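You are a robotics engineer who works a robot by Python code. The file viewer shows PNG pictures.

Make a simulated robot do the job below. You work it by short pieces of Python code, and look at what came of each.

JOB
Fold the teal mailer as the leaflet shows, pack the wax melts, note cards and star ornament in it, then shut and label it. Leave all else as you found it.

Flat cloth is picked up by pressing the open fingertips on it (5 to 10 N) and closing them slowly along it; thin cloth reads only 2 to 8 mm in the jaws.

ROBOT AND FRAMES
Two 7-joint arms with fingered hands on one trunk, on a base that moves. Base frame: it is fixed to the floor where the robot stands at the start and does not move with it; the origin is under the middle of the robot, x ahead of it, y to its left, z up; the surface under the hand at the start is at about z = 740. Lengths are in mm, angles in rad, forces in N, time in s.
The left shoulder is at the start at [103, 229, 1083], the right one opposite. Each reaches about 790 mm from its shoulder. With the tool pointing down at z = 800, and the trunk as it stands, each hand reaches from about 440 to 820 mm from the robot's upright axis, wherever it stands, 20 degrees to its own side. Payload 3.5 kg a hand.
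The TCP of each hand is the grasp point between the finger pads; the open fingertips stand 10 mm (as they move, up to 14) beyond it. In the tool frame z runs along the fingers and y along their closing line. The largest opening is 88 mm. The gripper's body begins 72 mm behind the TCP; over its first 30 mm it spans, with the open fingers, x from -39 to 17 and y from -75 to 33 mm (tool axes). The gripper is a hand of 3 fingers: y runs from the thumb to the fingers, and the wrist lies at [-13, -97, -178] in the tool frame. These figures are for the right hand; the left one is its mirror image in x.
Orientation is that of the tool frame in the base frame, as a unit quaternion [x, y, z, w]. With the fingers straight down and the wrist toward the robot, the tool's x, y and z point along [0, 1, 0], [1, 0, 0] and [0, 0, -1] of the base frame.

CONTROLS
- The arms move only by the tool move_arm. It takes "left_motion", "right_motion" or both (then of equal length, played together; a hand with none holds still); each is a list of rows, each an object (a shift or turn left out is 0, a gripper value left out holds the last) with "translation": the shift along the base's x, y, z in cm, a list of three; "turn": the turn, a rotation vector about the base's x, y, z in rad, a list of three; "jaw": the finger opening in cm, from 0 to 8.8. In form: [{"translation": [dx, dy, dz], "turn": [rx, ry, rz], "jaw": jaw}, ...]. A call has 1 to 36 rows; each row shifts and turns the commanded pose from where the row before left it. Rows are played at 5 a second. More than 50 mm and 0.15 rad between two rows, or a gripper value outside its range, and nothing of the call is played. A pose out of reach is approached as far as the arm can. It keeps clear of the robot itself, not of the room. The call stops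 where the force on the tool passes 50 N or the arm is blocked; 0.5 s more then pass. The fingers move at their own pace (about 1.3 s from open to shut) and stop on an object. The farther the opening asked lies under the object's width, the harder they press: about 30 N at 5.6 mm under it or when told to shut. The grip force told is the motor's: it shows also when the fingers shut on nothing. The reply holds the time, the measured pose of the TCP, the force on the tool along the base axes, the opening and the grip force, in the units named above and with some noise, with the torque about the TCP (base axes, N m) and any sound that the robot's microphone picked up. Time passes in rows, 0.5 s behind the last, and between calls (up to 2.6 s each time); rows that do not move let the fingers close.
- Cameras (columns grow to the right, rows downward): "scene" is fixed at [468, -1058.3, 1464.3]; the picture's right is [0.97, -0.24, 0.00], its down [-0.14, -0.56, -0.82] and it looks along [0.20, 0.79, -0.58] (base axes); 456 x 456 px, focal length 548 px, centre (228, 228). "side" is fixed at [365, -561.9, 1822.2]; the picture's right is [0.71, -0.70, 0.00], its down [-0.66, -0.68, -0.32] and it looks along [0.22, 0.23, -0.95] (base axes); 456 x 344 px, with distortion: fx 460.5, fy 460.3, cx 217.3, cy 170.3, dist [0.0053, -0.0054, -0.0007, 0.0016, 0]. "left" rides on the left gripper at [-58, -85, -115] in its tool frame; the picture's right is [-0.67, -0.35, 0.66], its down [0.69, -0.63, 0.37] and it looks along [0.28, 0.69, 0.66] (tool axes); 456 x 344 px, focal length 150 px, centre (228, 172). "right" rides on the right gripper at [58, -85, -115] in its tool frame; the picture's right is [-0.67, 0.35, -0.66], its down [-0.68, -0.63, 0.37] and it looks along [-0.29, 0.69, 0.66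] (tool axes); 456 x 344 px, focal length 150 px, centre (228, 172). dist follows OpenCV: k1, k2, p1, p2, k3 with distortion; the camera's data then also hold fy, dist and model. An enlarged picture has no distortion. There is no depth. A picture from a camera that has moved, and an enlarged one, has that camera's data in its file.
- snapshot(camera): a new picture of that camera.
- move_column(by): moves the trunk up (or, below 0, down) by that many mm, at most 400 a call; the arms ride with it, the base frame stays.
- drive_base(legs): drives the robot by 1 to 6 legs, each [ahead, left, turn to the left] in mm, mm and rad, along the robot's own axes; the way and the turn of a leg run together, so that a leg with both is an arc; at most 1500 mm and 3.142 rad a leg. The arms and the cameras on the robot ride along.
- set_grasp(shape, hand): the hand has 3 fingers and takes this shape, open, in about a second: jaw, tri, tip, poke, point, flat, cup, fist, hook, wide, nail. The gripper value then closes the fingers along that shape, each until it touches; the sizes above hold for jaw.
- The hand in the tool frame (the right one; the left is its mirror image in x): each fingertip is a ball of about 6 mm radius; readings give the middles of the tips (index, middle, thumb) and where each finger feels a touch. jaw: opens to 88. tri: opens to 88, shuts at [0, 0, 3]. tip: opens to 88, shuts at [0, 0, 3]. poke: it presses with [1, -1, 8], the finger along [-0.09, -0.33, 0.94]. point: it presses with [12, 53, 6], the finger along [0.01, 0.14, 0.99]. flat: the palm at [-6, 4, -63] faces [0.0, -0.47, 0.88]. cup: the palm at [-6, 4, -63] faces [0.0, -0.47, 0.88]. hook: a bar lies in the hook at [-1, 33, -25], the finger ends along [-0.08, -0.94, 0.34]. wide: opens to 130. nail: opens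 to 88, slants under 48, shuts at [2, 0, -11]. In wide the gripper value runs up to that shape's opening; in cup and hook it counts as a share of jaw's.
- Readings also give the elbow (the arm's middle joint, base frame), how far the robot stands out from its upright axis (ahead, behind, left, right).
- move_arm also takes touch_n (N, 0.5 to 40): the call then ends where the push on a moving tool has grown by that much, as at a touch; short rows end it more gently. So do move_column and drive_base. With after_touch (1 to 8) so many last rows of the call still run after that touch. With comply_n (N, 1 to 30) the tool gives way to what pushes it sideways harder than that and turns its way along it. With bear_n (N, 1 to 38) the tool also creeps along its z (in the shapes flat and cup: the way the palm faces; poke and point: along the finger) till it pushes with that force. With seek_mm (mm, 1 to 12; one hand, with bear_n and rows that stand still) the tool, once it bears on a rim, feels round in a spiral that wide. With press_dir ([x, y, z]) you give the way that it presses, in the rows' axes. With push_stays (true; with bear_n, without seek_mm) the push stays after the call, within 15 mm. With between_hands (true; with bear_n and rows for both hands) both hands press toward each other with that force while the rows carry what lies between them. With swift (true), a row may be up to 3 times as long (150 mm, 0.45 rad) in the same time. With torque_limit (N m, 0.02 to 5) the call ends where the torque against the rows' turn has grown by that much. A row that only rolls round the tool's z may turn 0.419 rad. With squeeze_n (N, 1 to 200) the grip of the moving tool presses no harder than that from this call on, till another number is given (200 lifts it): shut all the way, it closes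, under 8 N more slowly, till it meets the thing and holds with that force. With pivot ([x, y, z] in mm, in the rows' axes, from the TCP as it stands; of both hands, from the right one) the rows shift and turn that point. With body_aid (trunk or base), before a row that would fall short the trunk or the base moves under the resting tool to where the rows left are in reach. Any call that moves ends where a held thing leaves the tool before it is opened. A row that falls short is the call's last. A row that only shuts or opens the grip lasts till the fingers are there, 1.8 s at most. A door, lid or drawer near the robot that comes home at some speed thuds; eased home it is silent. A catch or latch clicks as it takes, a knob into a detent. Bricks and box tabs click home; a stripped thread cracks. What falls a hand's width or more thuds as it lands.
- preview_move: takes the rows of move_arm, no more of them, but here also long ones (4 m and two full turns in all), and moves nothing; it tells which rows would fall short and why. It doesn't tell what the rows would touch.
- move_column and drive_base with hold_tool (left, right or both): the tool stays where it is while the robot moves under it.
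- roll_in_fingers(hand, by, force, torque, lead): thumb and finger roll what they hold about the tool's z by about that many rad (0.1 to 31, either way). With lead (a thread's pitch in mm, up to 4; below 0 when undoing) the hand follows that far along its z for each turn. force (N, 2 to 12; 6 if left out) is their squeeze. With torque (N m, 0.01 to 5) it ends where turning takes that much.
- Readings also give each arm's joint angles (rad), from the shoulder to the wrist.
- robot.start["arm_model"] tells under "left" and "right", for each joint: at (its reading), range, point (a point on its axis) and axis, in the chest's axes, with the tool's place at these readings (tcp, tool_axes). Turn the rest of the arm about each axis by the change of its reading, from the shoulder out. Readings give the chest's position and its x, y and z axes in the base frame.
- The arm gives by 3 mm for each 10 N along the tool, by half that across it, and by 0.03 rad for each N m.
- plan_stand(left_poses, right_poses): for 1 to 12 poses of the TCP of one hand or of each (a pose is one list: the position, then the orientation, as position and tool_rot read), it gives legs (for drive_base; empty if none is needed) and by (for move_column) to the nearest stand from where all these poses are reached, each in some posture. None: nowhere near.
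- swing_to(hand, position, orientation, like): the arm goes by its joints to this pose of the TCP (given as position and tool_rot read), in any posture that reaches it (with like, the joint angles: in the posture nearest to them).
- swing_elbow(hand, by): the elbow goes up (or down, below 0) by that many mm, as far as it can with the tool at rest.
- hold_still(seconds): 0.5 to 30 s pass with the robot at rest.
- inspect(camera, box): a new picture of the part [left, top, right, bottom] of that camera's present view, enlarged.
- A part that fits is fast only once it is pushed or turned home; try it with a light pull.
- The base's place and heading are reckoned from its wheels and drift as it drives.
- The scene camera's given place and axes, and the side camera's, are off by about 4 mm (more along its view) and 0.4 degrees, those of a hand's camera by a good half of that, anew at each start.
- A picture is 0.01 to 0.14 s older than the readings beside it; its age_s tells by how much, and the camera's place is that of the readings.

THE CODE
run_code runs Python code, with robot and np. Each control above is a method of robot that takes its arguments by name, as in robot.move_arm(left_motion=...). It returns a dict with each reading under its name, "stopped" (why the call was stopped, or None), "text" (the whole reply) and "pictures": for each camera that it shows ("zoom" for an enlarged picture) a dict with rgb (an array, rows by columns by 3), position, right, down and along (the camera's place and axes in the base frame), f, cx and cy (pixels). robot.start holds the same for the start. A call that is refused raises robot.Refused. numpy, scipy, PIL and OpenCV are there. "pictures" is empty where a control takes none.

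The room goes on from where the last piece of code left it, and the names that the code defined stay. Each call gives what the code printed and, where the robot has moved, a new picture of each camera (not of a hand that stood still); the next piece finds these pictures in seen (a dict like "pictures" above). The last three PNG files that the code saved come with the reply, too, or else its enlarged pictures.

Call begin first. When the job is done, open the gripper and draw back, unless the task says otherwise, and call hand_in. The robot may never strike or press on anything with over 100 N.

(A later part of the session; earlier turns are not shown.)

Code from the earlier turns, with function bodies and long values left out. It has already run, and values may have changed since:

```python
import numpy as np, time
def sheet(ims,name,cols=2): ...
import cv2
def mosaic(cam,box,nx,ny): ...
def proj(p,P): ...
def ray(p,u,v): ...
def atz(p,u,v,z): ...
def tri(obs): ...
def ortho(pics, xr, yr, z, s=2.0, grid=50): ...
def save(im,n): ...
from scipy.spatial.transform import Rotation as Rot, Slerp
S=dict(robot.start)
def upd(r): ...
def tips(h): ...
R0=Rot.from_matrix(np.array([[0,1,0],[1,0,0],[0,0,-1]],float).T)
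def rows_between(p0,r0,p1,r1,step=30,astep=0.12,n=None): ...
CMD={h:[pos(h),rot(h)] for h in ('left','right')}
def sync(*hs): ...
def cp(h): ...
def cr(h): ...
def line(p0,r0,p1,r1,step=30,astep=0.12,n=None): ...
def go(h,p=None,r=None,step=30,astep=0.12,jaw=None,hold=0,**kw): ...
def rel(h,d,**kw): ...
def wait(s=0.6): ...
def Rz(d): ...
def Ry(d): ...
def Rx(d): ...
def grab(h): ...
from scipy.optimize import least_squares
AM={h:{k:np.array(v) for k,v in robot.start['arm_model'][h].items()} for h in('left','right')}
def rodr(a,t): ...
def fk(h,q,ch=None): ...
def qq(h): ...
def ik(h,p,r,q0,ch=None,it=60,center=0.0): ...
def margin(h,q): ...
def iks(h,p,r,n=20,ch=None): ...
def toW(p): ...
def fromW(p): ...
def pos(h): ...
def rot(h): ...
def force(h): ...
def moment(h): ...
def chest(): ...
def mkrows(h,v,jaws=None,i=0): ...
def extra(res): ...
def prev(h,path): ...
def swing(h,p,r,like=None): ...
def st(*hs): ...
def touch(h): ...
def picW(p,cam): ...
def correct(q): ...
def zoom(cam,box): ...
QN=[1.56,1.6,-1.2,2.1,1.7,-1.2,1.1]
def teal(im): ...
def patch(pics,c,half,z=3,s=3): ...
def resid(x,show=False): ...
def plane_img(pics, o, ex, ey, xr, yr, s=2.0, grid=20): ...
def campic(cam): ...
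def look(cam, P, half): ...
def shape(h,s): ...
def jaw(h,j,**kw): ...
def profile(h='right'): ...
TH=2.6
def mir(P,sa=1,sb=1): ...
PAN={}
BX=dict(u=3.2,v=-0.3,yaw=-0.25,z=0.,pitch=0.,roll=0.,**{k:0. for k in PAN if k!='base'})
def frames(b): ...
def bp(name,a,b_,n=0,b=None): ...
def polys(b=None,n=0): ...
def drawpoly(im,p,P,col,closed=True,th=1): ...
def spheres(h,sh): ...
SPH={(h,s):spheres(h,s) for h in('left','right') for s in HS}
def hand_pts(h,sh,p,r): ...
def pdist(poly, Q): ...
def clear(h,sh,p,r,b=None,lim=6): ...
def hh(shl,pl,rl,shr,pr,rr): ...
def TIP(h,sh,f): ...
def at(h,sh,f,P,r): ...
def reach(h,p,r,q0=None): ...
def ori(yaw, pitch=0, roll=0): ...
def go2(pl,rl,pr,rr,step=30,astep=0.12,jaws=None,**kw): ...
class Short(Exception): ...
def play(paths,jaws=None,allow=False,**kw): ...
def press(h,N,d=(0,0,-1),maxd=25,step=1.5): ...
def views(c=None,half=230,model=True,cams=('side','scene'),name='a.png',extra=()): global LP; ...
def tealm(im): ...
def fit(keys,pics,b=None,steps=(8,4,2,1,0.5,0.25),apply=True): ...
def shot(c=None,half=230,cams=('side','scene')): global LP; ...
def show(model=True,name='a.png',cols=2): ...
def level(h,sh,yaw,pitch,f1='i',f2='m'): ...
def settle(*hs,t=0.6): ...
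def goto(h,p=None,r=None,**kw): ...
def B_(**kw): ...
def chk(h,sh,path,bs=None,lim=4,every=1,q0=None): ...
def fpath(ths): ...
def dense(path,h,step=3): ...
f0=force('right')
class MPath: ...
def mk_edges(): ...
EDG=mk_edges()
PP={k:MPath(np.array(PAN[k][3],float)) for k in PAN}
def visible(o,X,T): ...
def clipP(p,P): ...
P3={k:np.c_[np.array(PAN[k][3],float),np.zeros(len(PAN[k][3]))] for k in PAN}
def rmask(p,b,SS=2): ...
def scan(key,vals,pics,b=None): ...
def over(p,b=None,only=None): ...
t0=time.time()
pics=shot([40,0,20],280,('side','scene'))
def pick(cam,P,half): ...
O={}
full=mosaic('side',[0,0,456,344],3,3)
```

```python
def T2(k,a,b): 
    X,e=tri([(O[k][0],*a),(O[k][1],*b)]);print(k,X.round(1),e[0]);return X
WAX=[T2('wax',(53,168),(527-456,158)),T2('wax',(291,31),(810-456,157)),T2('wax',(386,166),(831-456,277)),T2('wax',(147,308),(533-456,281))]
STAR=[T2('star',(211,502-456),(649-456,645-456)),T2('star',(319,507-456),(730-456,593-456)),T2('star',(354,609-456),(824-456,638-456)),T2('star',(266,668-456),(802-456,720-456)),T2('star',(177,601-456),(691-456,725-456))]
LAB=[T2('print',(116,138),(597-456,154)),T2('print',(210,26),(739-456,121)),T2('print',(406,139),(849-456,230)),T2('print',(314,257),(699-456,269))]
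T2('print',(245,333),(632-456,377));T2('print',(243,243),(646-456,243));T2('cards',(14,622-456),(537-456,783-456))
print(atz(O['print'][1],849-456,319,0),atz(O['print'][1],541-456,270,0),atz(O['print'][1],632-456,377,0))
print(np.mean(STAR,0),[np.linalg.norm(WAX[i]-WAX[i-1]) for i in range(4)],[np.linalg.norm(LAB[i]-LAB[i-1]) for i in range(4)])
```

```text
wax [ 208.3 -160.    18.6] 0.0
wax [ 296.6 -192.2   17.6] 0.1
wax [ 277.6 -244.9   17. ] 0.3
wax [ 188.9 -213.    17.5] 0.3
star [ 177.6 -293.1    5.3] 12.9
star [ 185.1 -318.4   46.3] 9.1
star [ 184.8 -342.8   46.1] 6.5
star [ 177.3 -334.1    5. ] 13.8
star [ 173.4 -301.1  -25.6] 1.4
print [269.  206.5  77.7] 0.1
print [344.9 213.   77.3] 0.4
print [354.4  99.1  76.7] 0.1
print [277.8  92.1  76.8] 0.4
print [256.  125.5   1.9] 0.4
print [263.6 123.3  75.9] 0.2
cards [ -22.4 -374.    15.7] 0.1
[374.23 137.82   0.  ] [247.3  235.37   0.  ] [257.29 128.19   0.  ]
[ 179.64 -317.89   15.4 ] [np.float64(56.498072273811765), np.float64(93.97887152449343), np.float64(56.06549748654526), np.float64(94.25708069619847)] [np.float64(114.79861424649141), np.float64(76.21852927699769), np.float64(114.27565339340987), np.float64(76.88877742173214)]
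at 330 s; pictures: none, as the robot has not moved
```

```python
OBST={'wax':((243,-202.5,9),(47,28,9),-20),'star':((184,-317,8),(31,31,8),0),'riser':((66,-326,4),(23,30,4),0),
'cards':((-66,-438,8),(45,65,8),0),'printer':((310,186,39),(60,55,39),5),'label':((311,153,77),(39,58,1),5),'blk1':((138,318,10),(26,26,10),40),'blk2':((-12,345,10),(26,26,10),40),
'shirt':((330,420,20),(100,130,22),0),'leaf':((420,-315,150),(97,215,150),0),'basket':((150,-750,60),(280,205,60),0)}
def dbox(P,c,hs,yaw):
    Q=np.abs(Rz(-yaw).apply(P-np.array(c)))-np.array(hs);return np.linalg.norm(np.maximum(Q,0),axis=1)+np.minimum(Q.max(1),0)
OBR={}
def dobs(P):
    out={}
    for k,(c,hs,yaw) in OBST.items():
        if yaw not in OBR: OBR[yaw]=Rz(yaw).as_matrix()
        Q=np.abs((P-np.array(c))@OBR[yaw])-np.array(hs);out[k]=np.linalg.norm(np.maximum(Q,0),axis=1)+np.minimum(Q.max(1),0)
    out['table']=np.where(P[:,0]>-138,P[:,2],np.hypot(P[:,0]+138,np.maximum(P[:,2],0)));return out
def armpts(h,sh,q,ch=None):
    p,R,PJ,_=fk(h,q,ch);o,l=SPH[h,sh];P=o[:,:3]@R.T+p
    ts=np.linspace(0.15,1,7)[:,None];F=PJ[5]+(PJ[3]-PJ[5])*ts
    return p,R,np.vstack([P,F]),np.r_[o[:,3],np.linspace(46,56,7)],np.r_[l,['fore']*7]
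def report(h,sh,q,b=None,other=None,lim=6,ch=None):
    p,R,P,rad,l=armpts(h,sh,q,ch);T=frames(b or BX);D={k:pdist(PAN[k][3],(P-T[k][1])@T[k][0])-TH/2 for k in PAN};D.update(dobs(P))
    if other is not None: D['other']=(np.linalg.norm(P[:,None]-other[0][None],axis=-1)-other[1][None]).min(1)
    return {k:(round(float((d-rad).min()),1),str(l[(d-rad).argmin()])) for k,d in D.items() if (d-rad).min()<lim}
def plan(h,sh,f,Pt,bs,q0,r0=None,wr=3.0,other=None,m=8,mo=15,ch=None,ignore=(),qprev=None,wq=2.0,extra=None,tipfree=('2',),nfev=40,skip=()):
    bs=bs if isinstance(bs,list) else [bs];Ts=[frames(b) for b in bs];tp=TIP(h,sh,f);lo,hi=AM[h]['range'].T;ch=ch or chest()
    o,l0=SPH[h,sh];l=np.r_[l0,['fore']*7]
    istip=np.isin(l,[f+t for t in tipfree]+list(ignore));big=np.isin(l,['wrist','cam','fore']);mm=np.where(big,m+8,m)
    mm=np.where(np.isin(l,['i2','m2','t2','i1','m1','t1']),min(m,3),mm)
    def res(q):
        p,R,P,rad,_=armpts(h,sh,q,ch);out=[(p+R@tp-Pt)*2]
        for T in Ts:
            for k in PAN:
                if k in skip: continue
                d=pdist(PAN[k][3],(P-T[k][1])@T[k][0])-TH/2-rad
                v=np.maximum(0,np.where(istip,-0.7,mm)-d);out.append([np.sqrt((v*v).sum()/3)])
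        for k,d in dobs(P).items():
            v=np.maximum(0,np.where(istip&(k=='table'),-0.5,(mm if k=='table' else np.maximum(mm,mo)))-(d-rad));out.append([np.sqrt((v*v).sum()/3)])
        if other is not None:
            d=(np.linalg.norm(P[:,None]-other[0][None],axis=-1)-other[1][None]).min(1)-rad;v=np.maximum(0,mo-d);out.append([np.sqrt((v*v).sum()/3)])
        out.append(20*np.maximum(0,0.45-np.minimum(q-lo,hi-q)))
        out.append([20*max(0,0.7-q[3])])
        if r0 is not None: out.append(wr*Rot.from_matrix(R@r0.as_matrix().T).as_rotvec())
        if qprev is not None: out.append(wq*(q-qprev))
        if extra: out.append(extra(p,R))
        return np.concatenate(out)
    s=least_squares(res,np.clip(q0,lo+1e-3,hi-1e-3),bounds=(lo,hi),max_nfev=nfev,diff_step=None)
    p,R,*_=fk(h,s.x,ch);r=Rot.from_matrix(R)
    return dict(p=np.array(Pt)-r.apply(tp),r=r,q=s.x,cost=s.cost)
def ypr(r):
    e=(r*R0.inv()).as_euler('ZXY',degrees=True);return np.round([e[0],-e[2],e[1]])
def oth(h,sh,q,ch=None): a=armpts(h,sh,q,ch);return a[2],a[3]
CH0=(np.array([-469.22,1.56,309.9]),Ry(14.8).as_matrix())
# hold-down under the swinging lid
t0=time.time()
for y0,p0,ro in[(-20,30,0),(-60,20,-25),(-90,0,-30),(-90,30,-30)]:
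    r=ori(y0,p0,0) if ro==0 else Ry(ro)*ori(y0,p0)
    q,_=ik('left',at('left','poke','i',bp('base',10,-20,7.3),r),r,QN,CH0)
    s=plan('left','poke','i',bp('base',10,-20,7.3),[B_(B=122,lid=4)],q,r,ch=CH0)
    print(ypr(s['r']),s['r'].apply([0,0,1]),s['q'],round(s['cost'],1),report('left','poke',s['q'],B_(B=122,lid=4),ch=CH0,lim=15))
print(time.time()-t0)
```

```text
[-51.  14.  29.] [ 0.51  0.11 -0.85] [ 1.32  0.65 -1.41  2.01  0.52 -1.36  1.2 ] 3.8 {'base': (0.1, 'i2'), 'F': (6.2, 'palm'), 'B': (12.6, 'm0'), 'lid': (6.7, 'palm'), 'table': (2.7, 'i2')}
[-51.  14.  29.] [ 0.51  0.11 -0.85] [ 1.25  0.63 -1.33  2.01  0.51 -1.36  1.11] 2.1 {'base': (0.2, 'i2'), 'F': (6.2, 'palm'), 'B': (12.8, 'm0'), 'lid': (6.9, 'palm'), 'table': (2.8, 'i2')}
[-51.  14.  29.] [ 0.51  0.11 -0.85] [ 1.37  0.65 -1.46  2.01  0.52 -1.35  1.24] 2.9 {'base': (0.2, 'i2'), 'F': (6.1, 'palm'), 'B': (12.8, 'm0'), 'lid': (7.0, 'palm'), 'table': (2.8, 'i2')}
[172. -67.  47.] [ 0.87 -0.41 -0.27] [ 1.55  0.81 -1.72  1.99  0.32 -0.6  -0.5 ] 804.8 {'base': (3.0, 'i0'), 'F': (-2.0, 'palm'), 'lid': (1.6, 'wrist'), 'T': (1.9, 'wrist'), 'eFL': (10.0, 'cam'), 'wL': (3.0, 'wrist'), 'table': (5.6, 'i0')}
4.407251358032227
at 330 s; pictures: none, as the robot has not moved
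```

```python
r=Ry(-25)*ori(-60,20);q,_=ik('left',at('left','poke','i',bp('base',10,-20,7.3),r),r,QN,CH0)
HOLD=plan('left','poke','i',bp('base',10,-20,7.3),[B_(B=122,lid=4)],q,r,ch=CH0);OL=oth('left','poke',HOLD['q'],CH0)
def frameR(z,y):
    z=np.array(z,float);z/=np.linalg.norm(z);y=np.array(y,float);y-=z*(y@z);y/=np.linalg.norm(y);return Rot.from_matrix(np.array([np.cross(y,z),y,z]).T)
DF=np.array([0,0.82,0.572]);NF_=np.array([0,-0.572,0.82])
def flatR(d,n):
    d=np.array(d,float);d/=np.linalg.norm(d);n=np.array(n,float);n-=d*(n@d);n/=np.linalg.norm(n)
    return frameR(0.572*d+0.82*n,0.82*d-0.572*n)
def start(h,sh,f,P,r,ch=None):
    qs=iks(h,at(h,sh,f,P,r),r,n=6,ch=ch);qs=[q for q in qs if 0.3<q[1]<2.0 and q[2]<0.2]
    return qs[0] if qs else ik(h,at(h,sh,f,P,r),r,QN,ch)[0]
t0=time.time()
for nm,r in [('fore',flatR([0,1,-0.4],[-1,0,0])),('back',flatR([0.2,1,-0.3],[0.6,0,-1]))]:
    q=None
    for th in (120,90,60,35,20):
        b=B_(B=th,lid=3);P=bp('lid',145,-82,-7.3,b)
        if q is None: q=start('right','flat','m',P,r,CH0)
        s=plan('right','flat','m',P,b,q,r,wr=2,other=OL,ch=CH0,m=5,mo=10);q=s['q']
        print(nm,th,'d',s['r'].apply(DF),'n',s['r'].apply(NF_),s['q'],round(s['cost'],1),report('right','flat',q,b,OL,ch=CH0,lim=4))
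print(time.time()-t0)
```

```text
fore 120 d [ 0.    0.93 -0.37] n [-1.  0. -0.] [ 1.58  1.12 -1.77  1.43 -0.42  1.37  2.39] 0.0 {'lid': (-0.0, 'm2')}
fore 90 d [-0.12  0.92 -0.37] n [-0.95  0.    0.31] [ 1.61  0.89 -1.84  0.98 -0.48  1.84  2.46] 0.2 {'lid': (0.0, 'm2')}
fore 60 d [ 0.15  0.99 -0.01] n [-0.95  0.14 -0.27] [ 1.39  0.83 -1.7   0.88 -0.26  1.67  1.77] 30.4 {'lid': (0.7, 'i2'), 'wR': (-0.4, 'm0')}
fore 35 d [ 0.13  0.98 -0.15] n [-0.97  0.15  0.17] [ 1.41  0.65 -1.81  0.52 -0.3   1.96  2.13] 60.6 {'lid': (-0.1, 'i2'), 'wR': (-2.1, 'm0')}
fore 20 d [ 0.14  0.95 -0.26] n [-0.83  0.26  0.49] [ 1.41  0.66 -1.8   0.55 -0.23  1.86  2.55] 109.7 {'lid': (-1.4, 'i2'), 'wR': (-4.9, 'm0')}
back 120 d [ 0.12  0.98 -0.18] n [ 0.32 -0.21 -0.92] [ 0.62  0.74 -0.25  1.66  2.06 -1.32 -1.03] 29.5 {'lid': (1.3, 'm2'), 'wR': (1.4, 'm0')}
back 90 d [ 0.8   0.6  -0.03] n [ 0.31 -0.45 -0.84] [ 0.25  0.36 -0.21  2.12  0.6  -0.84 -0.39] 20.3 {'B': (1.7, 'i2'), 'lid': (-6.3, 'm2'), 'wR': (3.6, 'm1')}
back 60 d [ 0.78  0.45 -0.43] n [-0.31 -0.32 -0.9 ] [ 0.58  0.32 -0.2   2.06  0.92 -1.74  0.48] 18.4 {'B': (1.7, 'i2'), 'lid': (-5.9, 'm2')}
back 35 d [ 0.55  0.45 -0.71] n [-0.65 -0.3  -0.7 ] [ 0.86  0.37 -0.19  1.73  1.42 -2.14  0.82] 19.5 {'B': (1.6, 'i2'), 'lid': (-5.9, 'm2')}
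back 20 d [ 0.24  0.45 -0.86] n [-0.69 -0.54 -0.48] [ 1.11  0.37 -0.21  1.29  1.72 -2.42  0.72] 20.2 {'B': (0.8, 'i2'), 'lid': (-5.9, 'm2')}
18.593820810317993
at 330 s; pictures: none, as the robot has not moved
```

```python
def sdist(k,Q,sg=0):
    d=pdist(PAN[k][3],Q)
    if sg:
        e=np.sqrt(np.maximum(d*d-Q[:,2]**2,0));wrong=(Q[:,2]*sg<0)&(e<1e-6)
        if wrong.any():
            poly=np.array(PAN[k][3],float);d=np.where(wrong,-d,d)
    return d
def plan(h,sh,f,Pt,bs,q0,r0=None,wr=3.0,other=None,m=8,mo=15,ch=None,ignore=(),qprev=None,wq=2.0,extra=None,tipfree=('2',),nfev=40,skip=(),side={},sidelinks=None):
    bs=bs if isinstance(bs,list) else [bs];Ts=[frames(b) for b in bs];tp=TIP(h,sh,f) if isinstance(f,str) else np.array(f,float);lo,hi=AM[h]['range'].T;ch=ch or chest()
    o,l0=SPH[h,sh];l=np.r_[l0,['fore']*7]
    istip=np.isin(l,([f+t for t in tipfree] if isinstance(f,str) else [])+list(ignore));big=np.isin(l,['wrist','cam','fore']);mm=np.where(big,m+8,m)
    mm=np.where(np.isin(l,['i2','m2','t2','i1','m1','t1']),min(m,3),mm)
    sl=np.isin(l,sidelinks or ['i0','i1','i2','m0','m1','m2'])
    def res(q):
        p,R,P,rad,_=armpts(h,sh,q,ch);out=[(p+R@tp-Pt)*2]
        for T in Ts:
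            for k in PAN:
                if k in skip: continue
                Q=(P-T[k][1])@T[k][0];d=pdist(PAN[k][3],Q)
                if k in side: d=np.where(sl&(Q[:,2]*side[k]<0)&(d-np.abs(Q[:,2])<1e-6),-d,d)
                v=np.maximum(0,np.where(istip,-0.7,mm)-(d-TH/2-rad));out.append([np.sqrt((v*v).sum()/3)])
        for k,d in dobs(P).items():
            v=np.maximum(0,np.where(istip&(k=='table'),-0.5,(mm if k=='table' else np.maximum(mm,mo)))-(d-rad));out.append([np.sqrt((v*v).sum()/3)])
        if other is not None:
            d=(np.linalg.norm(P[:,None]-other[0][None],axis=-1)-other[1][None]).min(1)-rad;v=np.maximum(0,mo-d);out.append([np.sqrt((v*v).sum()/3)])
        out.append(20*np.maximum(0,0.45-np.minimum(q-lo,hi-q)))
        out.append([20*max(0,0.7-q[3])])
        if r0 is not None: out.append(wr*Rot.from_matrix(R@r0.as_matrix().T).as_rotvec())
        if qprev is not None: out.append(wq*(q-qprev))
        if extra: out.append(extra(p,R))
        return np.concatenate(out)
    s=least_squares(res,np.clip(q0,lo+1e-3,hi-1e-3),bounds=(lo,hi),max_nfev=nfev)
    p,R,*_=fk(h,s.x,ch);r=Rot.from_matrix(R)
    return dict(p=np.array(Pt)-r.apply(tp),r=r,q=s.x,cost=s.cost)
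SD={'lid':-1,'B':-1,'eBR':-1,'wR':-1}
t0=time.time()
for nm,sh,rf,ab in [('back','flat',lambda th:Ry(-th*0.9)*flatR([0.05,1,-0.1],[0,0,-1]),(150,-90)),('up','wide',lambda th:Ry(-th)*frameR([0,1,-0.3],[0,0,-1]),(155,-108)),('up','jaw88',lambda th:Ry(-th)*frameR([0,1,0],[0,0,-1]),(155,-108))]:
    q=None
    for th in (25,45,70,95,120):
        b=B_(B=th,lid=5);P=bp('lid',*ab,-7.3,b);r=rf(th)
        q=start('right',sh,'m',P,r,CH0) if q is None else ik('right',at('right',sh,'m',P,r),r,q,CH0,center=.5)[0]
        s=plan('right',sh,'m',P,b,q,r,wr=4,other=OL,ch=CH0,m=4,mo=10,side=SD,ignore=['i2']);q=s['q']
        print(nm,sh,th,'z',s['r'].apply([0,0,1]),'y',s['r'].apply([0,1,0]),s['q'],round(s['cost'],1),report('right',sh,q,b,OL,ch=CH0,lim=4))
print(time.time()-t0)
```

```text
back flat 25 z [ 0.44  0.35 -0.83] y [-0.31  0.92  0.23] [ 1.14  0.6  -0.51  0.71 -1.68  1.47  0.58] 341.7 {'lid': (3.3, 'm1'), 'eBR': (-0.8, 't1'), 'wR': (-7.4, 'm1')}
back flat 45 z [ 0.58  0.58 -0.57] y [-0.61  0.78  0.16] [ 1.35  0.64 -1.17  0.46 -0.85  1.53 -0.16] 164.0 {'lid': (2.7, 'm2'), 'wR': (-4.7, 'm0')}
back flat 70 z [ 0.42  0.55 -0.73] y [-0.71  0.69  0.11] [ 1.47  0.7  -1.28  0.6  -1.02  1.65 -0.01] 14.7 {'B': (2.9, 'i2'), 'lid': (1.1, 'm2'), 'wR': (0.7, 'i2')}
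back flat 95 z [ 0.53  0.82 -0.21] y [-0.84  0.54 -0.  ] [ 1.21  0.73 -0.89  0.77 -1.01  1.68 -0.57] 2.7 {'B': (2.6, 'i2'), 'lid': (0.2, 'm2'), 'wR': (1.2, 'm2')}
back flat 120 z [0.54 0.84 0.06] y [-0.79  0.53 -0.31] [ 0.96  0.8  -0.59  1.18 -1.14  1.49 -0.72] 2.6 {'B': (1.9, 'i2'), 'lid': (0.2, 'm2'), 'wR': (1.2, 'm2')}
up wide 25 z [0.06 0.92 0.39] y [ 0.22  0.37 -0.9 ] [ 0.98  0.71 -0.52  1.06 -1.27  1.31 -2.04] 4.2 {'wR': (0.1, 'm2')}
up wide 45 z [0.23 0.89 0.4 ] y [ 0.39  0.29 -0.87] [ 0.85  0.96 -0.69  1.56 -0.95  0.63 -1.77] 7.9 {'wR': (0.3, 'm2')}
up wide 70 z [-0.21  0.95  0.23] y [ 0.58  0.31 -0.76] [ 1.16  1.17 -1.12  1.56 -0.51  0.83 -2.57] 5.6 {'wR': (0.1, 'm2')}
up wide 95 z [-0.33  0.94 -0.04] y [ 0.8   0.25 -0.55] [ 0.95  1.24 -0.88  1.83 -0.89  0.69 -2.56] 6.6 {'wR': (0.1, 'm2')}
up wide 120 z [-0.22  0.96 -0.15] y [ 0.95  0.17 -0.27] [ 0.32  0.57 -0.04  2.06 -1.99  1.2  -2.56] 7.3 {'wR': (0.1, 'm2')}
up jaw88 25 z [-0.08  0.95  0.31] y [ 0.24  0.32 -0.92] [ 1.13  0.72 -0.77  0.83 -1.14  1.44 -2.34] 1.1 {'wR': (0.0, 'm2')}
up jaw88 45 z [-0.22  0.95  0.24] y [ 0.53  0.32 -0.78] [ 1.    0.82 -0.67  1.15 -1.13  1.24 -2.48] 1.1 {'wR': (0.0, 'm2')}
up jaw88 70 z [-0.27  0.96  0.12] y [ 0.79  0.29 -0.55] [ 0.73  0.77 -0.34  1.5  -1.42  1.14 -2.55] 1.2 {'wR': (0.0, 'm2')}
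up jaw88 95 z [-0.22  0.97 -0.1 ] y [ 0.93  0.18 -0.31] [ 0.52  0.75 -0.2   1.82 -1.68  1.01 -2.56] 1.7 {'wR': (0.0, 'm2')}
up jaw88 120 z [-0.05  0.96 -0.29] y [1.   0.06 0.01] [ 0.32  0.81 -0.27  2.08 -1.85  0.62 -2.56] 2.8 {'wR': (0.0, 'm2')}
26.59001398086548
at 330 s; pictures: none, as the robot has not moved
```

```python
def column(by):
    res=upd(robot.move_column(by=by,hold_tool='both'));settle();print(extra(res),chest()[0])
go2([-60,60,150],ori(-25),[-60,-270,190],ori(40,10));settle()
column(-90);st()
shape('left','jaw');jaw('left',40);shape('right','jaw')
b=B_(B=25,lid=5);P=bp('lid',155,-108,-7.3,b);r=frameR([-0.08,0.95,0.2],[0.3,0.2,-0.92])
Pin=at('right','jaw88','m',P,r);Pout=Pin+[-40,-110,130]
for q in iks('right',Pin,r,n=25): print(q,round(margin('right',q),2),fk('right',q)[2][3])
print()
for q in iks('right',Pout,r,n=25): print(q,round(margin('right',q),2),fk('right',q)[2][3])
```

```text
[] [-473.89    2.1   316.7 ]
L p [-62.1  58.8 152.5] err [0. 0. 0.] F [-0.1  0.3 -0.4] gap 0.0 gf 0.1 q [ 1.52  0.98 -1.08  2.29  1.49 -1.7   1.73] touch None
R p [ -62.  -267.6  188.2] err [0. 0. 0.] F [-0.5 -0.  -0.3] gap 0.1 gf 0.1 q [ 1.38  1.93 -1.18  2.3   1.92 -0.6   0.18] touch None
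[ 1.    0.37  0.11  0.91  2.01 -1.85  1.96] 0.77 [-191.03 -298.62  126.02]
[ 1.04  0.63 -0.47  0.91 -1.57  1.48 -2.24] 0.76 [-187.58 -353.26  160.13]
[ 1.17  0.79 -0.94  0.92 -1.03  1.27 -2.31] 0.7 [-176.39 -375.36  201.17]
[ 1.01  0.54 -0.25  0.91  2.26 -1.61  1.84] 0.6 [-190.51 -335.65  143.95]
[ 1.33  0.86 -1.34  0.93 -0.6   1.18 -2.45] 0.56 [-163.72 -378.57  237.83]
[ 1.63  0.82 -2.07  0.92 -2.35 -1.21  1.01] 0.5 [-138.35 -351.14  294.11]
[ 1.61  0.01  2.03  0.92  0.42 -2.42  1.58] 0.41 [-131.73 -171.28  232.53]
[ 1.21  0.02  1.05  0.92  2.71  2.42 -2.95] 0.05 [-168.71 -203.39  146.06]

[ 0.99  1.03 -0.4   1.21 -1.42  1.65 -2.12] 0.89 [-227.59 -448.16  219.92]
[ 0.94  0.85 -0.1   1.21 -1.79  1.87 -2.12] 0.88 [-220.61 -420.73  183.03]
[ 1.34  1.28 -1.19  1.23 -0.71  1.37 -2.32] 0.68 [-224.56 -466.24  309.33]
[ 0.94  0.75  0.06  1.21  2.47 -2.01  2.32] 0.39 [-214.58 -401.51  167.19]
[ 2.05  0.37  2.5   1.22 -0.2  -2.64  1.47] 0.07 [-116.59 -229.91  383.45]
at 340 s; pictures: scene, right, left, side
```

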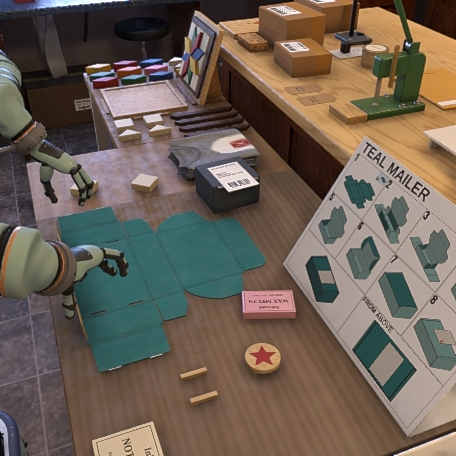

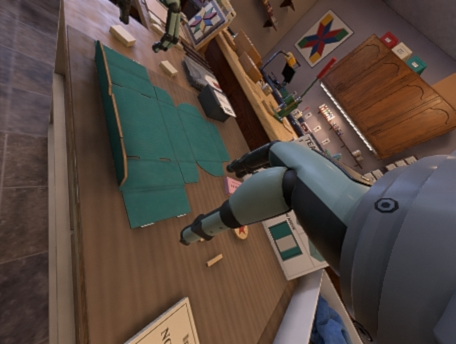

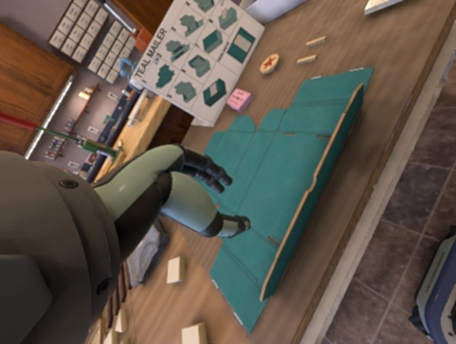

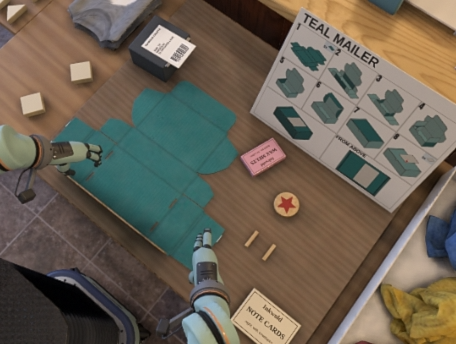

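```python
def chk_swing(h,sh,q1,other=None,b=None,n=14):
    q0=qq(h);worst={}
    for t in np.linspace(0,1,n):
        for k,v in report(h,sh,q0+(q1-q0)*t,b,other,lim=50).items():
            if k not in worst or v[0]<worst[k][0]: worst[k]=(*v,round(t,2))
    return worst
def safe_swing(h,sh,p,r,like,osh='jaw88',b=None,lim=25):
    q,e=ik(h,np.array(p,float),r,like,center=0.2)
    o='left' if h=='right' else 'right'
    w=chk_swing(h,sh,q,oth(o,osh,qq(o)),b);print('swing',q,round(e,1),w)
    if e>2 or any(v[0]<lim for v in w.values()): raise Short('swing unsafe')
    res=swing(h,p,r,q);settle(h);print(qq(h),toW(S[h+'_elbow']));return res
RUP=frameR([-0.08,0.95,0.2],[0.3,0.2,-0.92])
go('right',[0,-260,250],ori(50,10));settle()
safe_swing('right','jaw88',[40,-230,250],RUP,[0.99,1.03,-0.4,1.21,-1.42,1.65,-2.12],'jaw40')
go('right',[110,-220,150]);settle();st()
```

```text
swing [ 0.88  1.14 -0.29  1.47 -1.35  1.58 -1.95] 0.0 {}
[ 0.98  1.32 -0.58  1.51 -1.03  1.39 -2.01] [-268.2  -494.28  277.7 ]
L p [-61.8  58.9 152.1] err [0. 0. 0.] F [ 0.4  0.6 -0.7] gap 40.1 gf 0.1 q [ 1.52  0.98 -1.07  2.3   1.5  -1.71  1.74] touch None
R p [ 110.  -220.   147.6] err [0. 0. 0.] F [-0.2 -0.1  0.3] gap 85.1 gf 0.1 q [ 1.11  1.   -0.74  1.02 -1.17  1.53 -2.31] touch None
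at 348 s; pictures: scene, right, side
```

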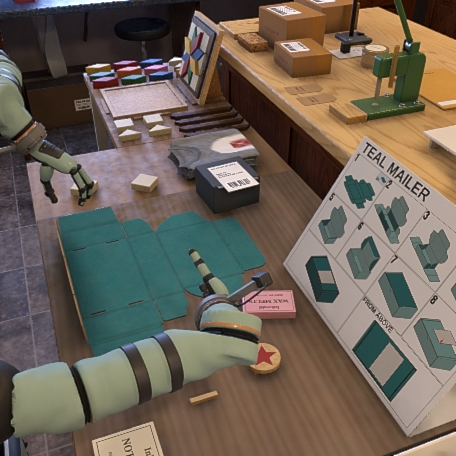

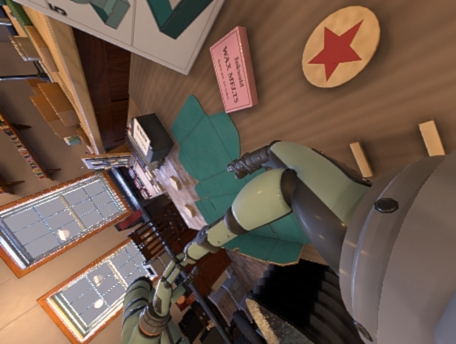

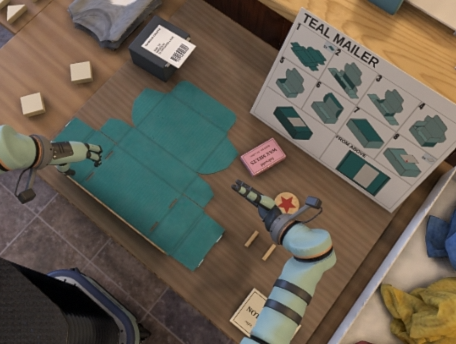

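```python
def arc(p,r,c,axis,deg,n=None,rotate=1.0,astep=3):
    axis=np.array(axis,float);axis/=np.linalg.norm(axis);n=n or max(1,int(np.ceil(abs(deg)/astep)))
    out=[]
    for k in range(1,n+1):
        Q=Rot.from_rotvec(axis*np.radians(deg*k/n));out.append((c+Q.apply(p-c),Rot.from_rotvec(axis*np.radians(deg*k/n*rotate))*r))
    return out
rl=ori(BX['yaw'],-3);PL=bp('F',-66.7-52,-35)
hc=bp('base',-66.7,0);hax=Rz(BX['yaw']).apply([0,-1,0])
chk('left','jaw0',[(PL,rl)]+arc(PL,rl,hc,hax,27),every=4,lim=-10)
goto('left',PL+[0,0,50],rl);goto('left',PL,step=10);wait(.6);f0=force('left')
jaw('left',0,squeeze_n=12);wait(.8);st('left');print(force('left')-f0,S['left_fingertips'])
shot([-89,-35,40],110,('scene','left'));show(False)
```

```text
0 [-91. -37.  53.] ik 0.0 0.4 {}
4 [-101.  -37.   52.] ik 0.0 0.14 {}
8 [-112.  -37.   48.] ik 0.0 0.4 {}
9 [-114.  -37.   47.] ik 0.0 0.4 {}
L p [-89.9 -37.3  53. ] err [ 0.7 -0.2 -0.3] F [0.  0.3 0.7] gap 0.2 gf 11.7 q [ 1.66  0.47 -1.46  2.03  1.5  -2.04  2.63] touch  [[-8.9, -1.5, 3.4], [7.6, -1.2, 4.8], [-1.2, -3.6, 1.6]]
[0.04 1.2  0.9 ] [[-9.4, 1.7, 4.2], [7.8, 2.5, 3.2], [-1.3, -8.0, 3.7]]
at 357 s; pictures: scene, left, side, a.png
```

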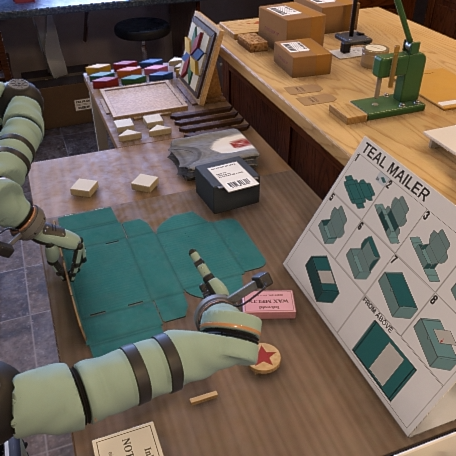

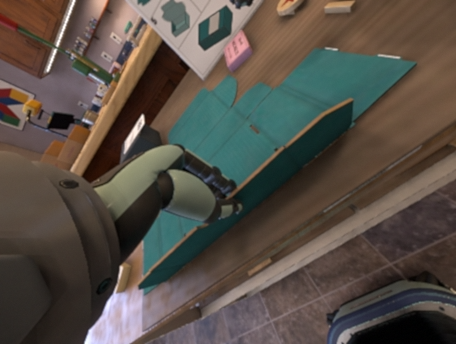

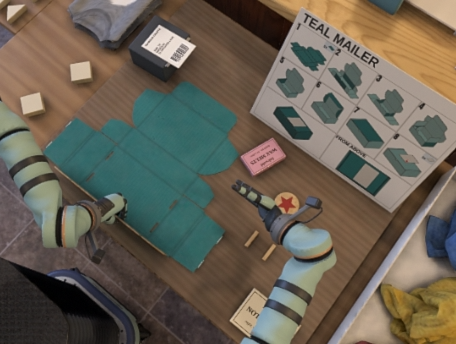

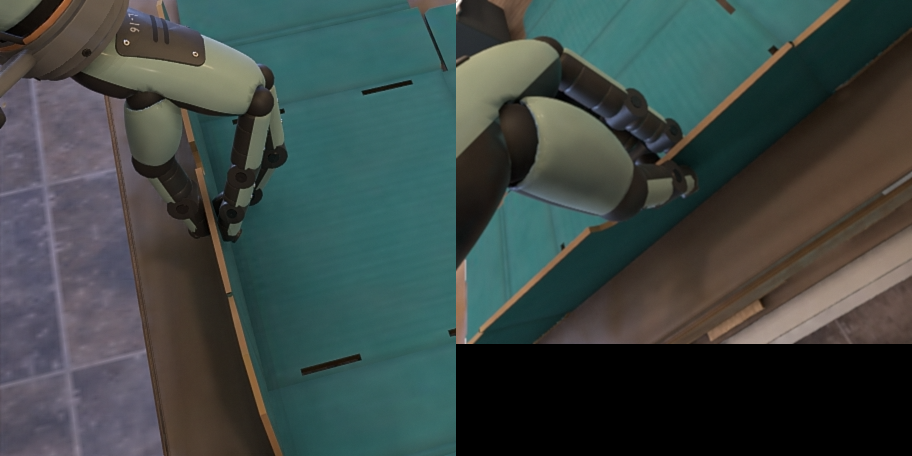

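```python
rel('left',[0,0,-2.5],step=1);wait(.6);print(force('left')-f0)
hc=np.array([cp('left')[0]-1,-35,-1.0])
path=arc(cp('left'),cr('left'),hc,hax,26,rotate=0.6,astep=2);print(prev('left',path))
play({'left':path});wait(.8);st('left')
def pivot_front(pitch):
    # base pose for a given rear-up tilt about the front crease
    return dict(pitch=-pitch,u=FH[0]+66.7*np.cos(np.radians(pitch)),z=66.7*np.sin(np.radians(pitch)))
FH=bp('base',-66.7,0);BX0=dict(BX)
pics=shot([60,0,40],280,('side','scene','right'))
Wt=[0.5-tealm(p['rgb']) for p in pics]
c={t:sum((rmask(p,B_(**pivot_front(t),F=80,B=-3))*W).sum() for p,W in zip(pics,Wt)) for t in range(0,28,2)};t=min(c,key=c.get);print(t)
BX.update(pivot_front(t),F=80,B=-3);fit(['u','v','yaw','B','lid','F'],pics,steps=(2,1));show()
```

```text
[-0.37  2.86  4.1 ]
every row is in reach
L p [-110.5  -39.8   45.4] err [ 2.9 -2.3 -0.6] F [ 0.2 -0.   5.1] gap 0.2 gf 11.7 q [ 1.58  0.36 -1.55  2.14  1.44 -2.47  3.03] touch  [[-7.7, -1.8, 3.9], [8.0, -2.8, 3.9], [-1.4, -6.5, -0.5]]
0
{'u': np.float64(-26.7), 'v': -4.8, 'yaw': -0.5, 'B': 1, 'lid': -2.0, 'F': 63}
at 362 s; pictures: scene, left, side, a.png
```

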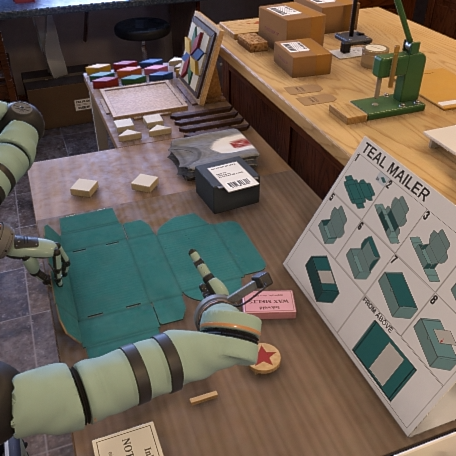

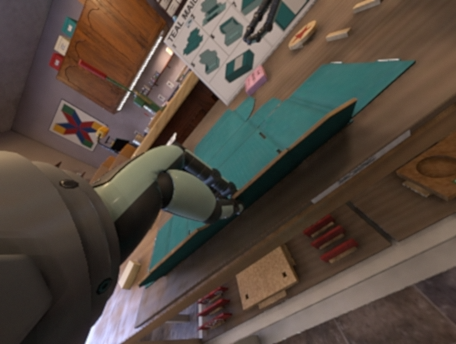

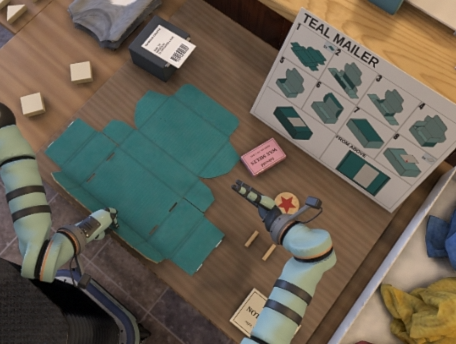

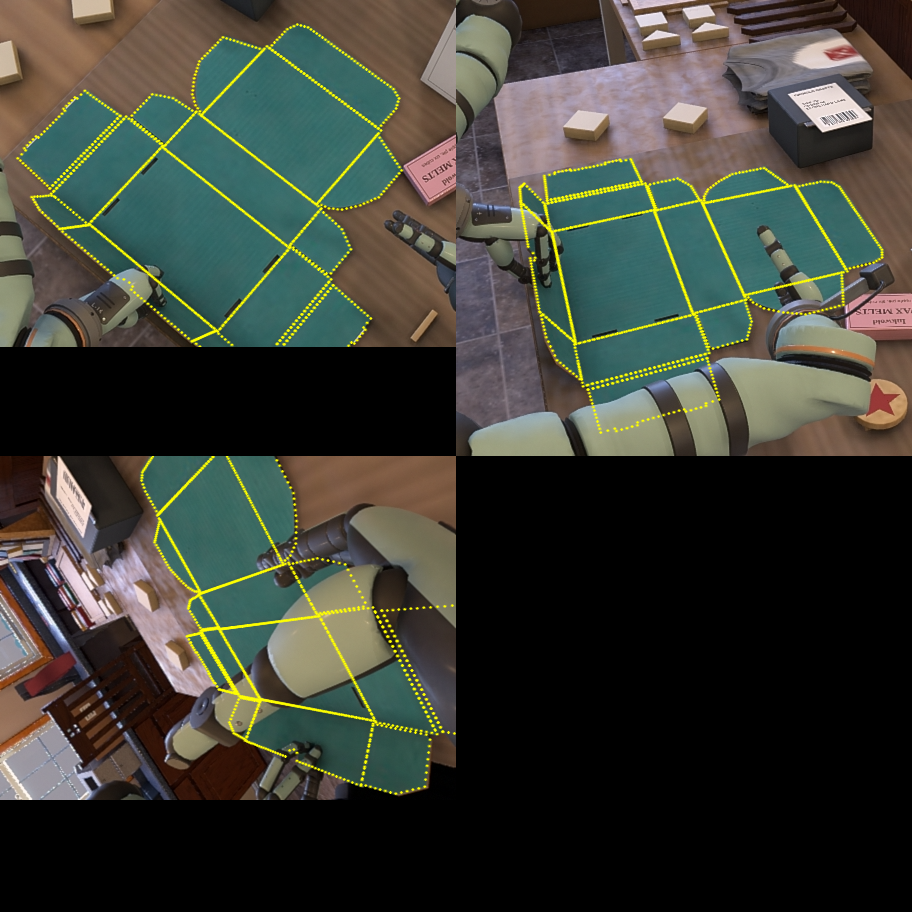

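```python
settle('left')
path=arc(cp('left'),cr('left'),np.array([-93,-38,-1.0]),hax,-27,rotate=0.55,astep=3)
play({'left':path});rel('left',[0,0,2.5]);wait(.6);st('left')
res=upd(robot.swing_elbow(hand='left',by=-60));print(extra(res));settle('left');st('left');print(toW(S['left_elbow']))
BX.update(pitch=0,z=0,B=0,lid=0,F=88);fit(['u','v','yaw','F'],shot([60,0,40],280),steps=(2,1));print(pos('left'),ypr(rot('left')))
for q in iks('left',pos('left')+[0,0,60],Rx(-8)*rot('left'),n=20): print(q,round(margin('left',q),2),fk('left',q)[2][3])
```

```text
L p [-87.9 -40.   51.2] err [-0.3 -0.7  0.4] F [-1.6  2.3  3.4] gap 0.2 gf 11.5 q [ 1.54  0.44 -1.36  2.02  1.48 -2.18  2.62] touch  [[-7.9, -2.7, 3.5], [9.2, -1.8, 3.0], [-1.0, -6.5, 1.1]]
[]
L p [-88.4 -38.5  51.9] err [0. 0. 0.] F [-0.5  1.6  4.6] gap 0.2 gf 12.0 q [ 1.34  0.38 -1.18  2.02  1.47 -2.42  2.59] touch  [[-4.6, -0.9, 4.5], [7.8, 0.3, 4.0], [-0.1, -3.9, 2.2]]
[-140.49  253.42  188.2 ]
{'u': np.float64(-23.7), 'v': -3.8, 'yaw': -1.1, 'F': 90}
[-88.39 -38.45  51.9 ] [ 1. -2.  0.]
[ 2.38  0.51 -1.98  2.12 -2.36  1.18 -1.09] 0.39 [-153.78  207.76  483.69]
[ 1.9   0.6  -1.52  2.13  1.51 -1.76  2.64] 0.36 [-113.32  267.48  361.96]
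[ 1.28  0.37 -0.95  2.11  2.65  2.57 -2.6 ] 0.21 [-146.74  258.61  174.37]
[ 0.7  -0.34 -0.49  2.08  1.54  2.71  2.51] 0.06 [-311.09  108.83   59.64]
[ 0.7  -0.34 -0.49  2.08  0.71 -2.7   1.67] 0.06 [-311.71  108.19   59.71]
at 367 s; pictures: scene, left, side, 661_zoom.png, 662_zoom.png
```

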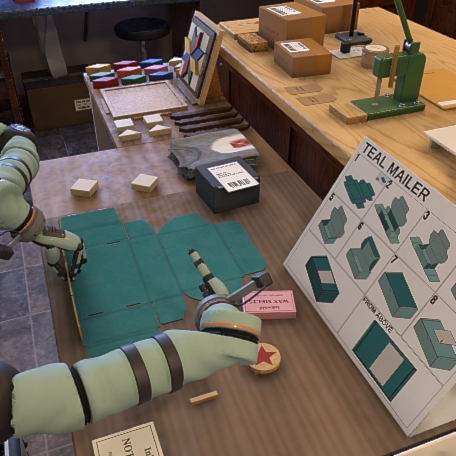

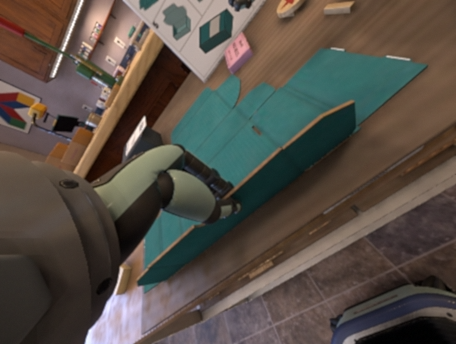

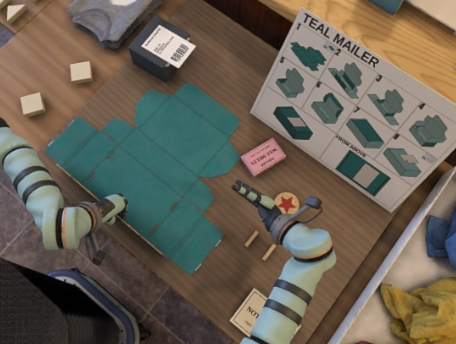

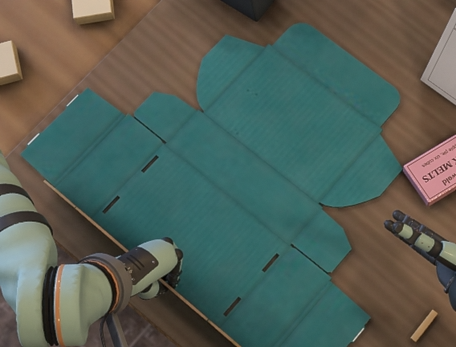

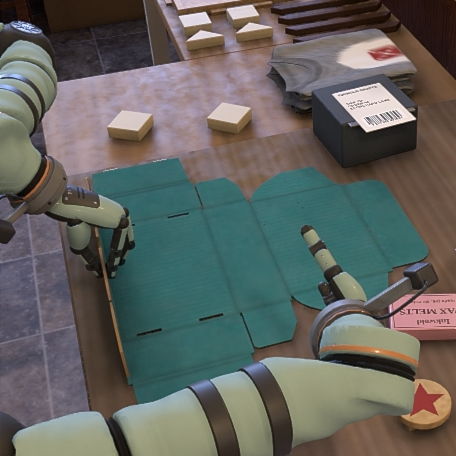

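```python
jaw('left',0,squeeze_n=20);
p1=cp('left')+[4,16,62];r1=Ry(5)*Rx(-11)*cr('left')
path=line(*CMD['left'],p1,r1,n=16);print(prev('left',path))
play({'left':path});wait(1);st('left')
BX0=dict(BX)
def pose_from_pinch(pitch,roll,yaw):
    b=B_(pitch=pitch,roll=roll,yaw=yaw,u=0,v=0,z=0);d=pos('left')+rot('left').apply([0,-2.7,3])-bp('F',-66.7-47.5,-35,0,b);b.update(u=d[0],v=d[1],z=d[2]);return b
pics=shot([60,0,40],280,('side','scene','right'));Wt=[0.5-tealm(p['rgb']) for p in pics]
c={(pi,ro):sum((rmask(p,pose_from_pinch(pi,ro,-1))*W).sum() for p,W in zip(pics,Wt)) for pi in (3,6,9,12) for ro in(0,-3,-6,-9,-12)};t=min(c,key=c.get);print(t)
BX.update(pose_from_pinch(*t,-1));fit(['u','v','z','yaw','pitch','roll','B','lid'],pics,steps=(3,1.5));show();print(bp('wR',155,-135),bp('wR',188,-152),bp('eBR',113,-168))
```

```text
every row is in reach
L p [-85.7 -22.2 112.6] err [-1.3  0.3 -1.3] F [ 1.1  0.2 -0.3] gap 0.2 gf 19.9 q [ 1.34  0.52 -0.97  2.15  1.61 -2.32  2.53] touch  [[-4.6, -0.3, 2.6], [11.6, -0.9, 3.0], [-0.3, -4.0, 1.8]]
(6, -9)
{'u': np.float64(-30.4), 'v': np.float64(9.3), 'z': np.float64(45.1), 'yaw': -0.6, 'pitch': 6.9, 'roll': -7.6, 'B': 0, 'lid': 0}
[ 124.36 -125.97   45.66] [ 157.23 -143.14   43.94] [  82.88 -158.28   55.06]
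at 372 s; pictures: scene, left, side, a.png
```

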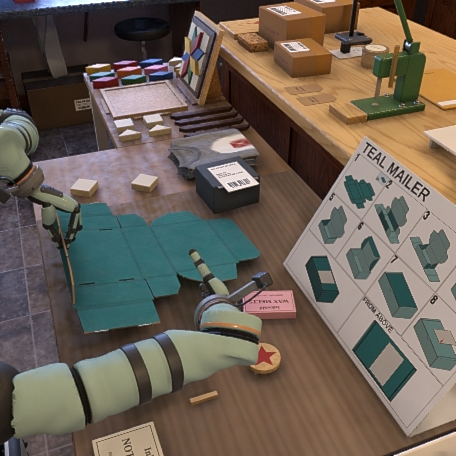

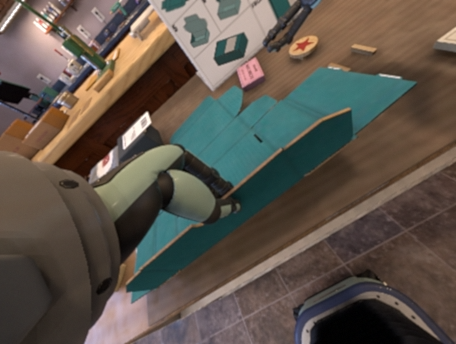

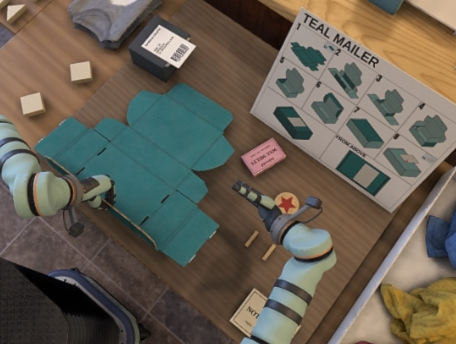

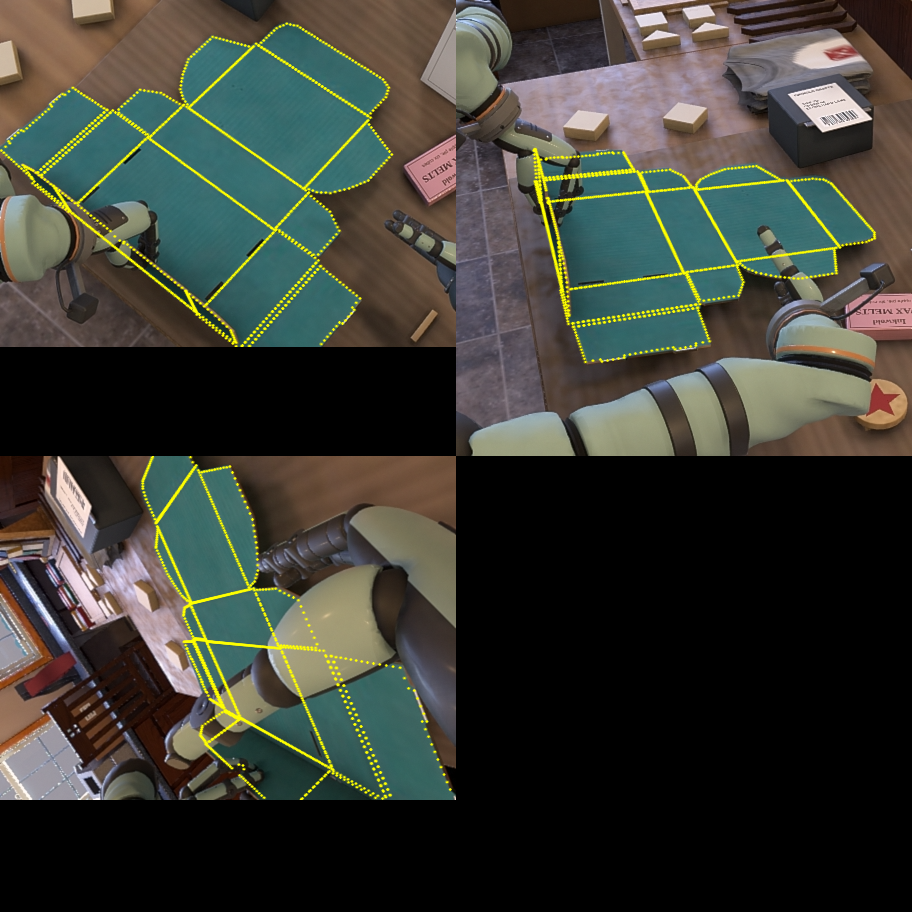

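```python
BF=B_(u=-30,v=2,z=0,yaw=-0.5,pitch=0,roll=0,F=88,B=0,lid=0)
Pt=np.array([120,-103,31.])
s=plan('right','jaw88','m',Pt,[BX,dict(BF,B=26)],qq('right'),RUP,wr=4,m=4,mo=10,side=SD,ignore=['i2'])
print(s['p'],s['r'].apply([0,0,1]),s['r'].apply([0,1,0]),s['q'],s['cost'],report('right','jaw88',s['q'],lim=15))
path=line(*CMD['right'],s['p']+[0,-85,40],s['r'])+line(s['p']+[0,-85,40],s['r'],s['p']+[0,-70,2],s['r'],10)+line(s['p']+[0,-70,2],s['r'],s['p'],s['r'],10)
q=qq('right')
for p,r in path:
    q,e=ik('right',p,r,q);print(p,round(e,1),report('right','jaw88',q,lim=12))
print(prev('right',path))
```

```text
[ 119.6  -124.44   76.61] [-0.    0.93  0.37] [ 0.19  0.36 -0.91] [ 1.09  0.74 -0.83  0.87 -1.    1.37 -2.29] 0.4324346958251542 {'lid': (9.7, 'i2'), 'wR': (0.8, 'i2'), 'table': (6.0, 'm0')}
[ 114.79 -214.74  132.11] 0.0 {}
[ 119.6  -209.44  116.61] 0.0 {}
[ 119.6  -206.44  109.01] 0.1 {}
[ 119.6  -203.44  101.41] 0.1 {}
[ 119.6  -200.44   93.81] 0.2 {}
[ 119.6  -197.44   86.21] 0.2 {}
[ 119.6  -194.44   78.61] 0.2 {'table': (8.0, 'm0')}
[ 119.6  -185.69   78.36] 0.2 {'table': (7.9, 'm0')}
[ 119.6  -176.94   78.11] 0.2 {'table': (7.6, 'm0')}
[ 119.6  -168.19   77.86] 0.2 {'wR': (10.9, 'i2'), 'table': (7.4, 'm0')}
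[ 119.6  -159.44   77.61] 0.2 {'wR': (5.5, 'i2'), 'table': (7.1, 'm0')}
[ 119.6  -150.69   77.36] 0.2 {'wR': (3.4, 'i2'), 'table': (6.9, 'm0')}
[ 119.6  -141.94   77.11] 0.2 {'wR': (2.5, 'i2'), 'table': (6.6, 'm0')}
[ 119.6  -133.19   76.86] 0.2 {'wR': (1.6, 'i2'), 'table': (6.3, 'm0')}
[ 119.6  -124.44   76.61] 0.2 {'lid': (9.7, 'i2'), 'wR': (0.7, 'i2'), 'table': (6.1, 'm0')}
every row is in reach
at 372 s; pictures: scene, side
```

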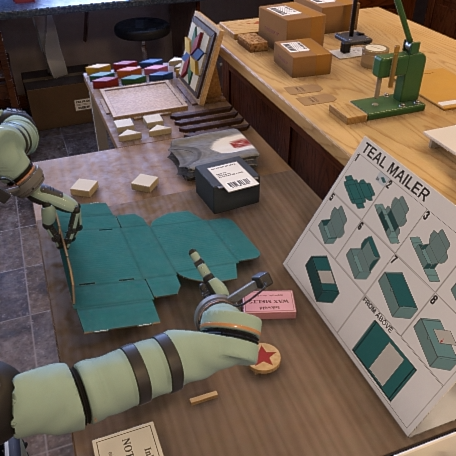

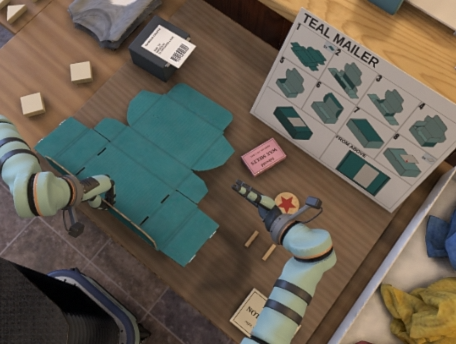

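```python
go('left',cp('left')+[2,4,15],Rx(-2.5)*cr('left'),step=4);wait(.6)
SIN=s
play({'right':path[:7]});settle('right');st('right')
go('right',s['p']+[0,-70,3]);go('right',s['p']+[0,0,2],step=7);wait(.6);st();print(tips('right'))
shot([100,-80,40],150,('side','scene','right','left'));show(False)
```

```text
R p [ 120.6 -193.2   82.4] err [0. 0. 0.] F [-0.5  0.7  0.3] gap 85.1 gf 0.0 q [ 1.07  0.8  -0.75  0.77 -1.1   1.58 -2.4 ] touch None
L p [-82.1 -20.4 127.2] err [ 0.3 -1.9 -1.7] F [ 1.1  0.1 -0.2] gap 0.2 gf 19.9 q [ 1.33  0.55 -0.92  2.17  1.62 -2.29  2.51] touch  [[-5.4, -0.6, 3.1], [11.5, -1.3, 1.9], [0.9, -4.3, 2.0]]
R p [ 120.3 -123.6   77.3] err [ 0.7  0.9 -1.3] F [0.7 0.5 1.3] gap 85.1 gf 0.0 q [ 1.06  0.73 -0.73  0.91 -1.09  1.36 -2.24] touch None
[[ 134.13 -103.68   35.92]
 [ 120.96 -102.6    31.42]
 [ 110.23 -141.36  123.05]]
at 381 s; pictures: scene, right, left, side, a.png
```

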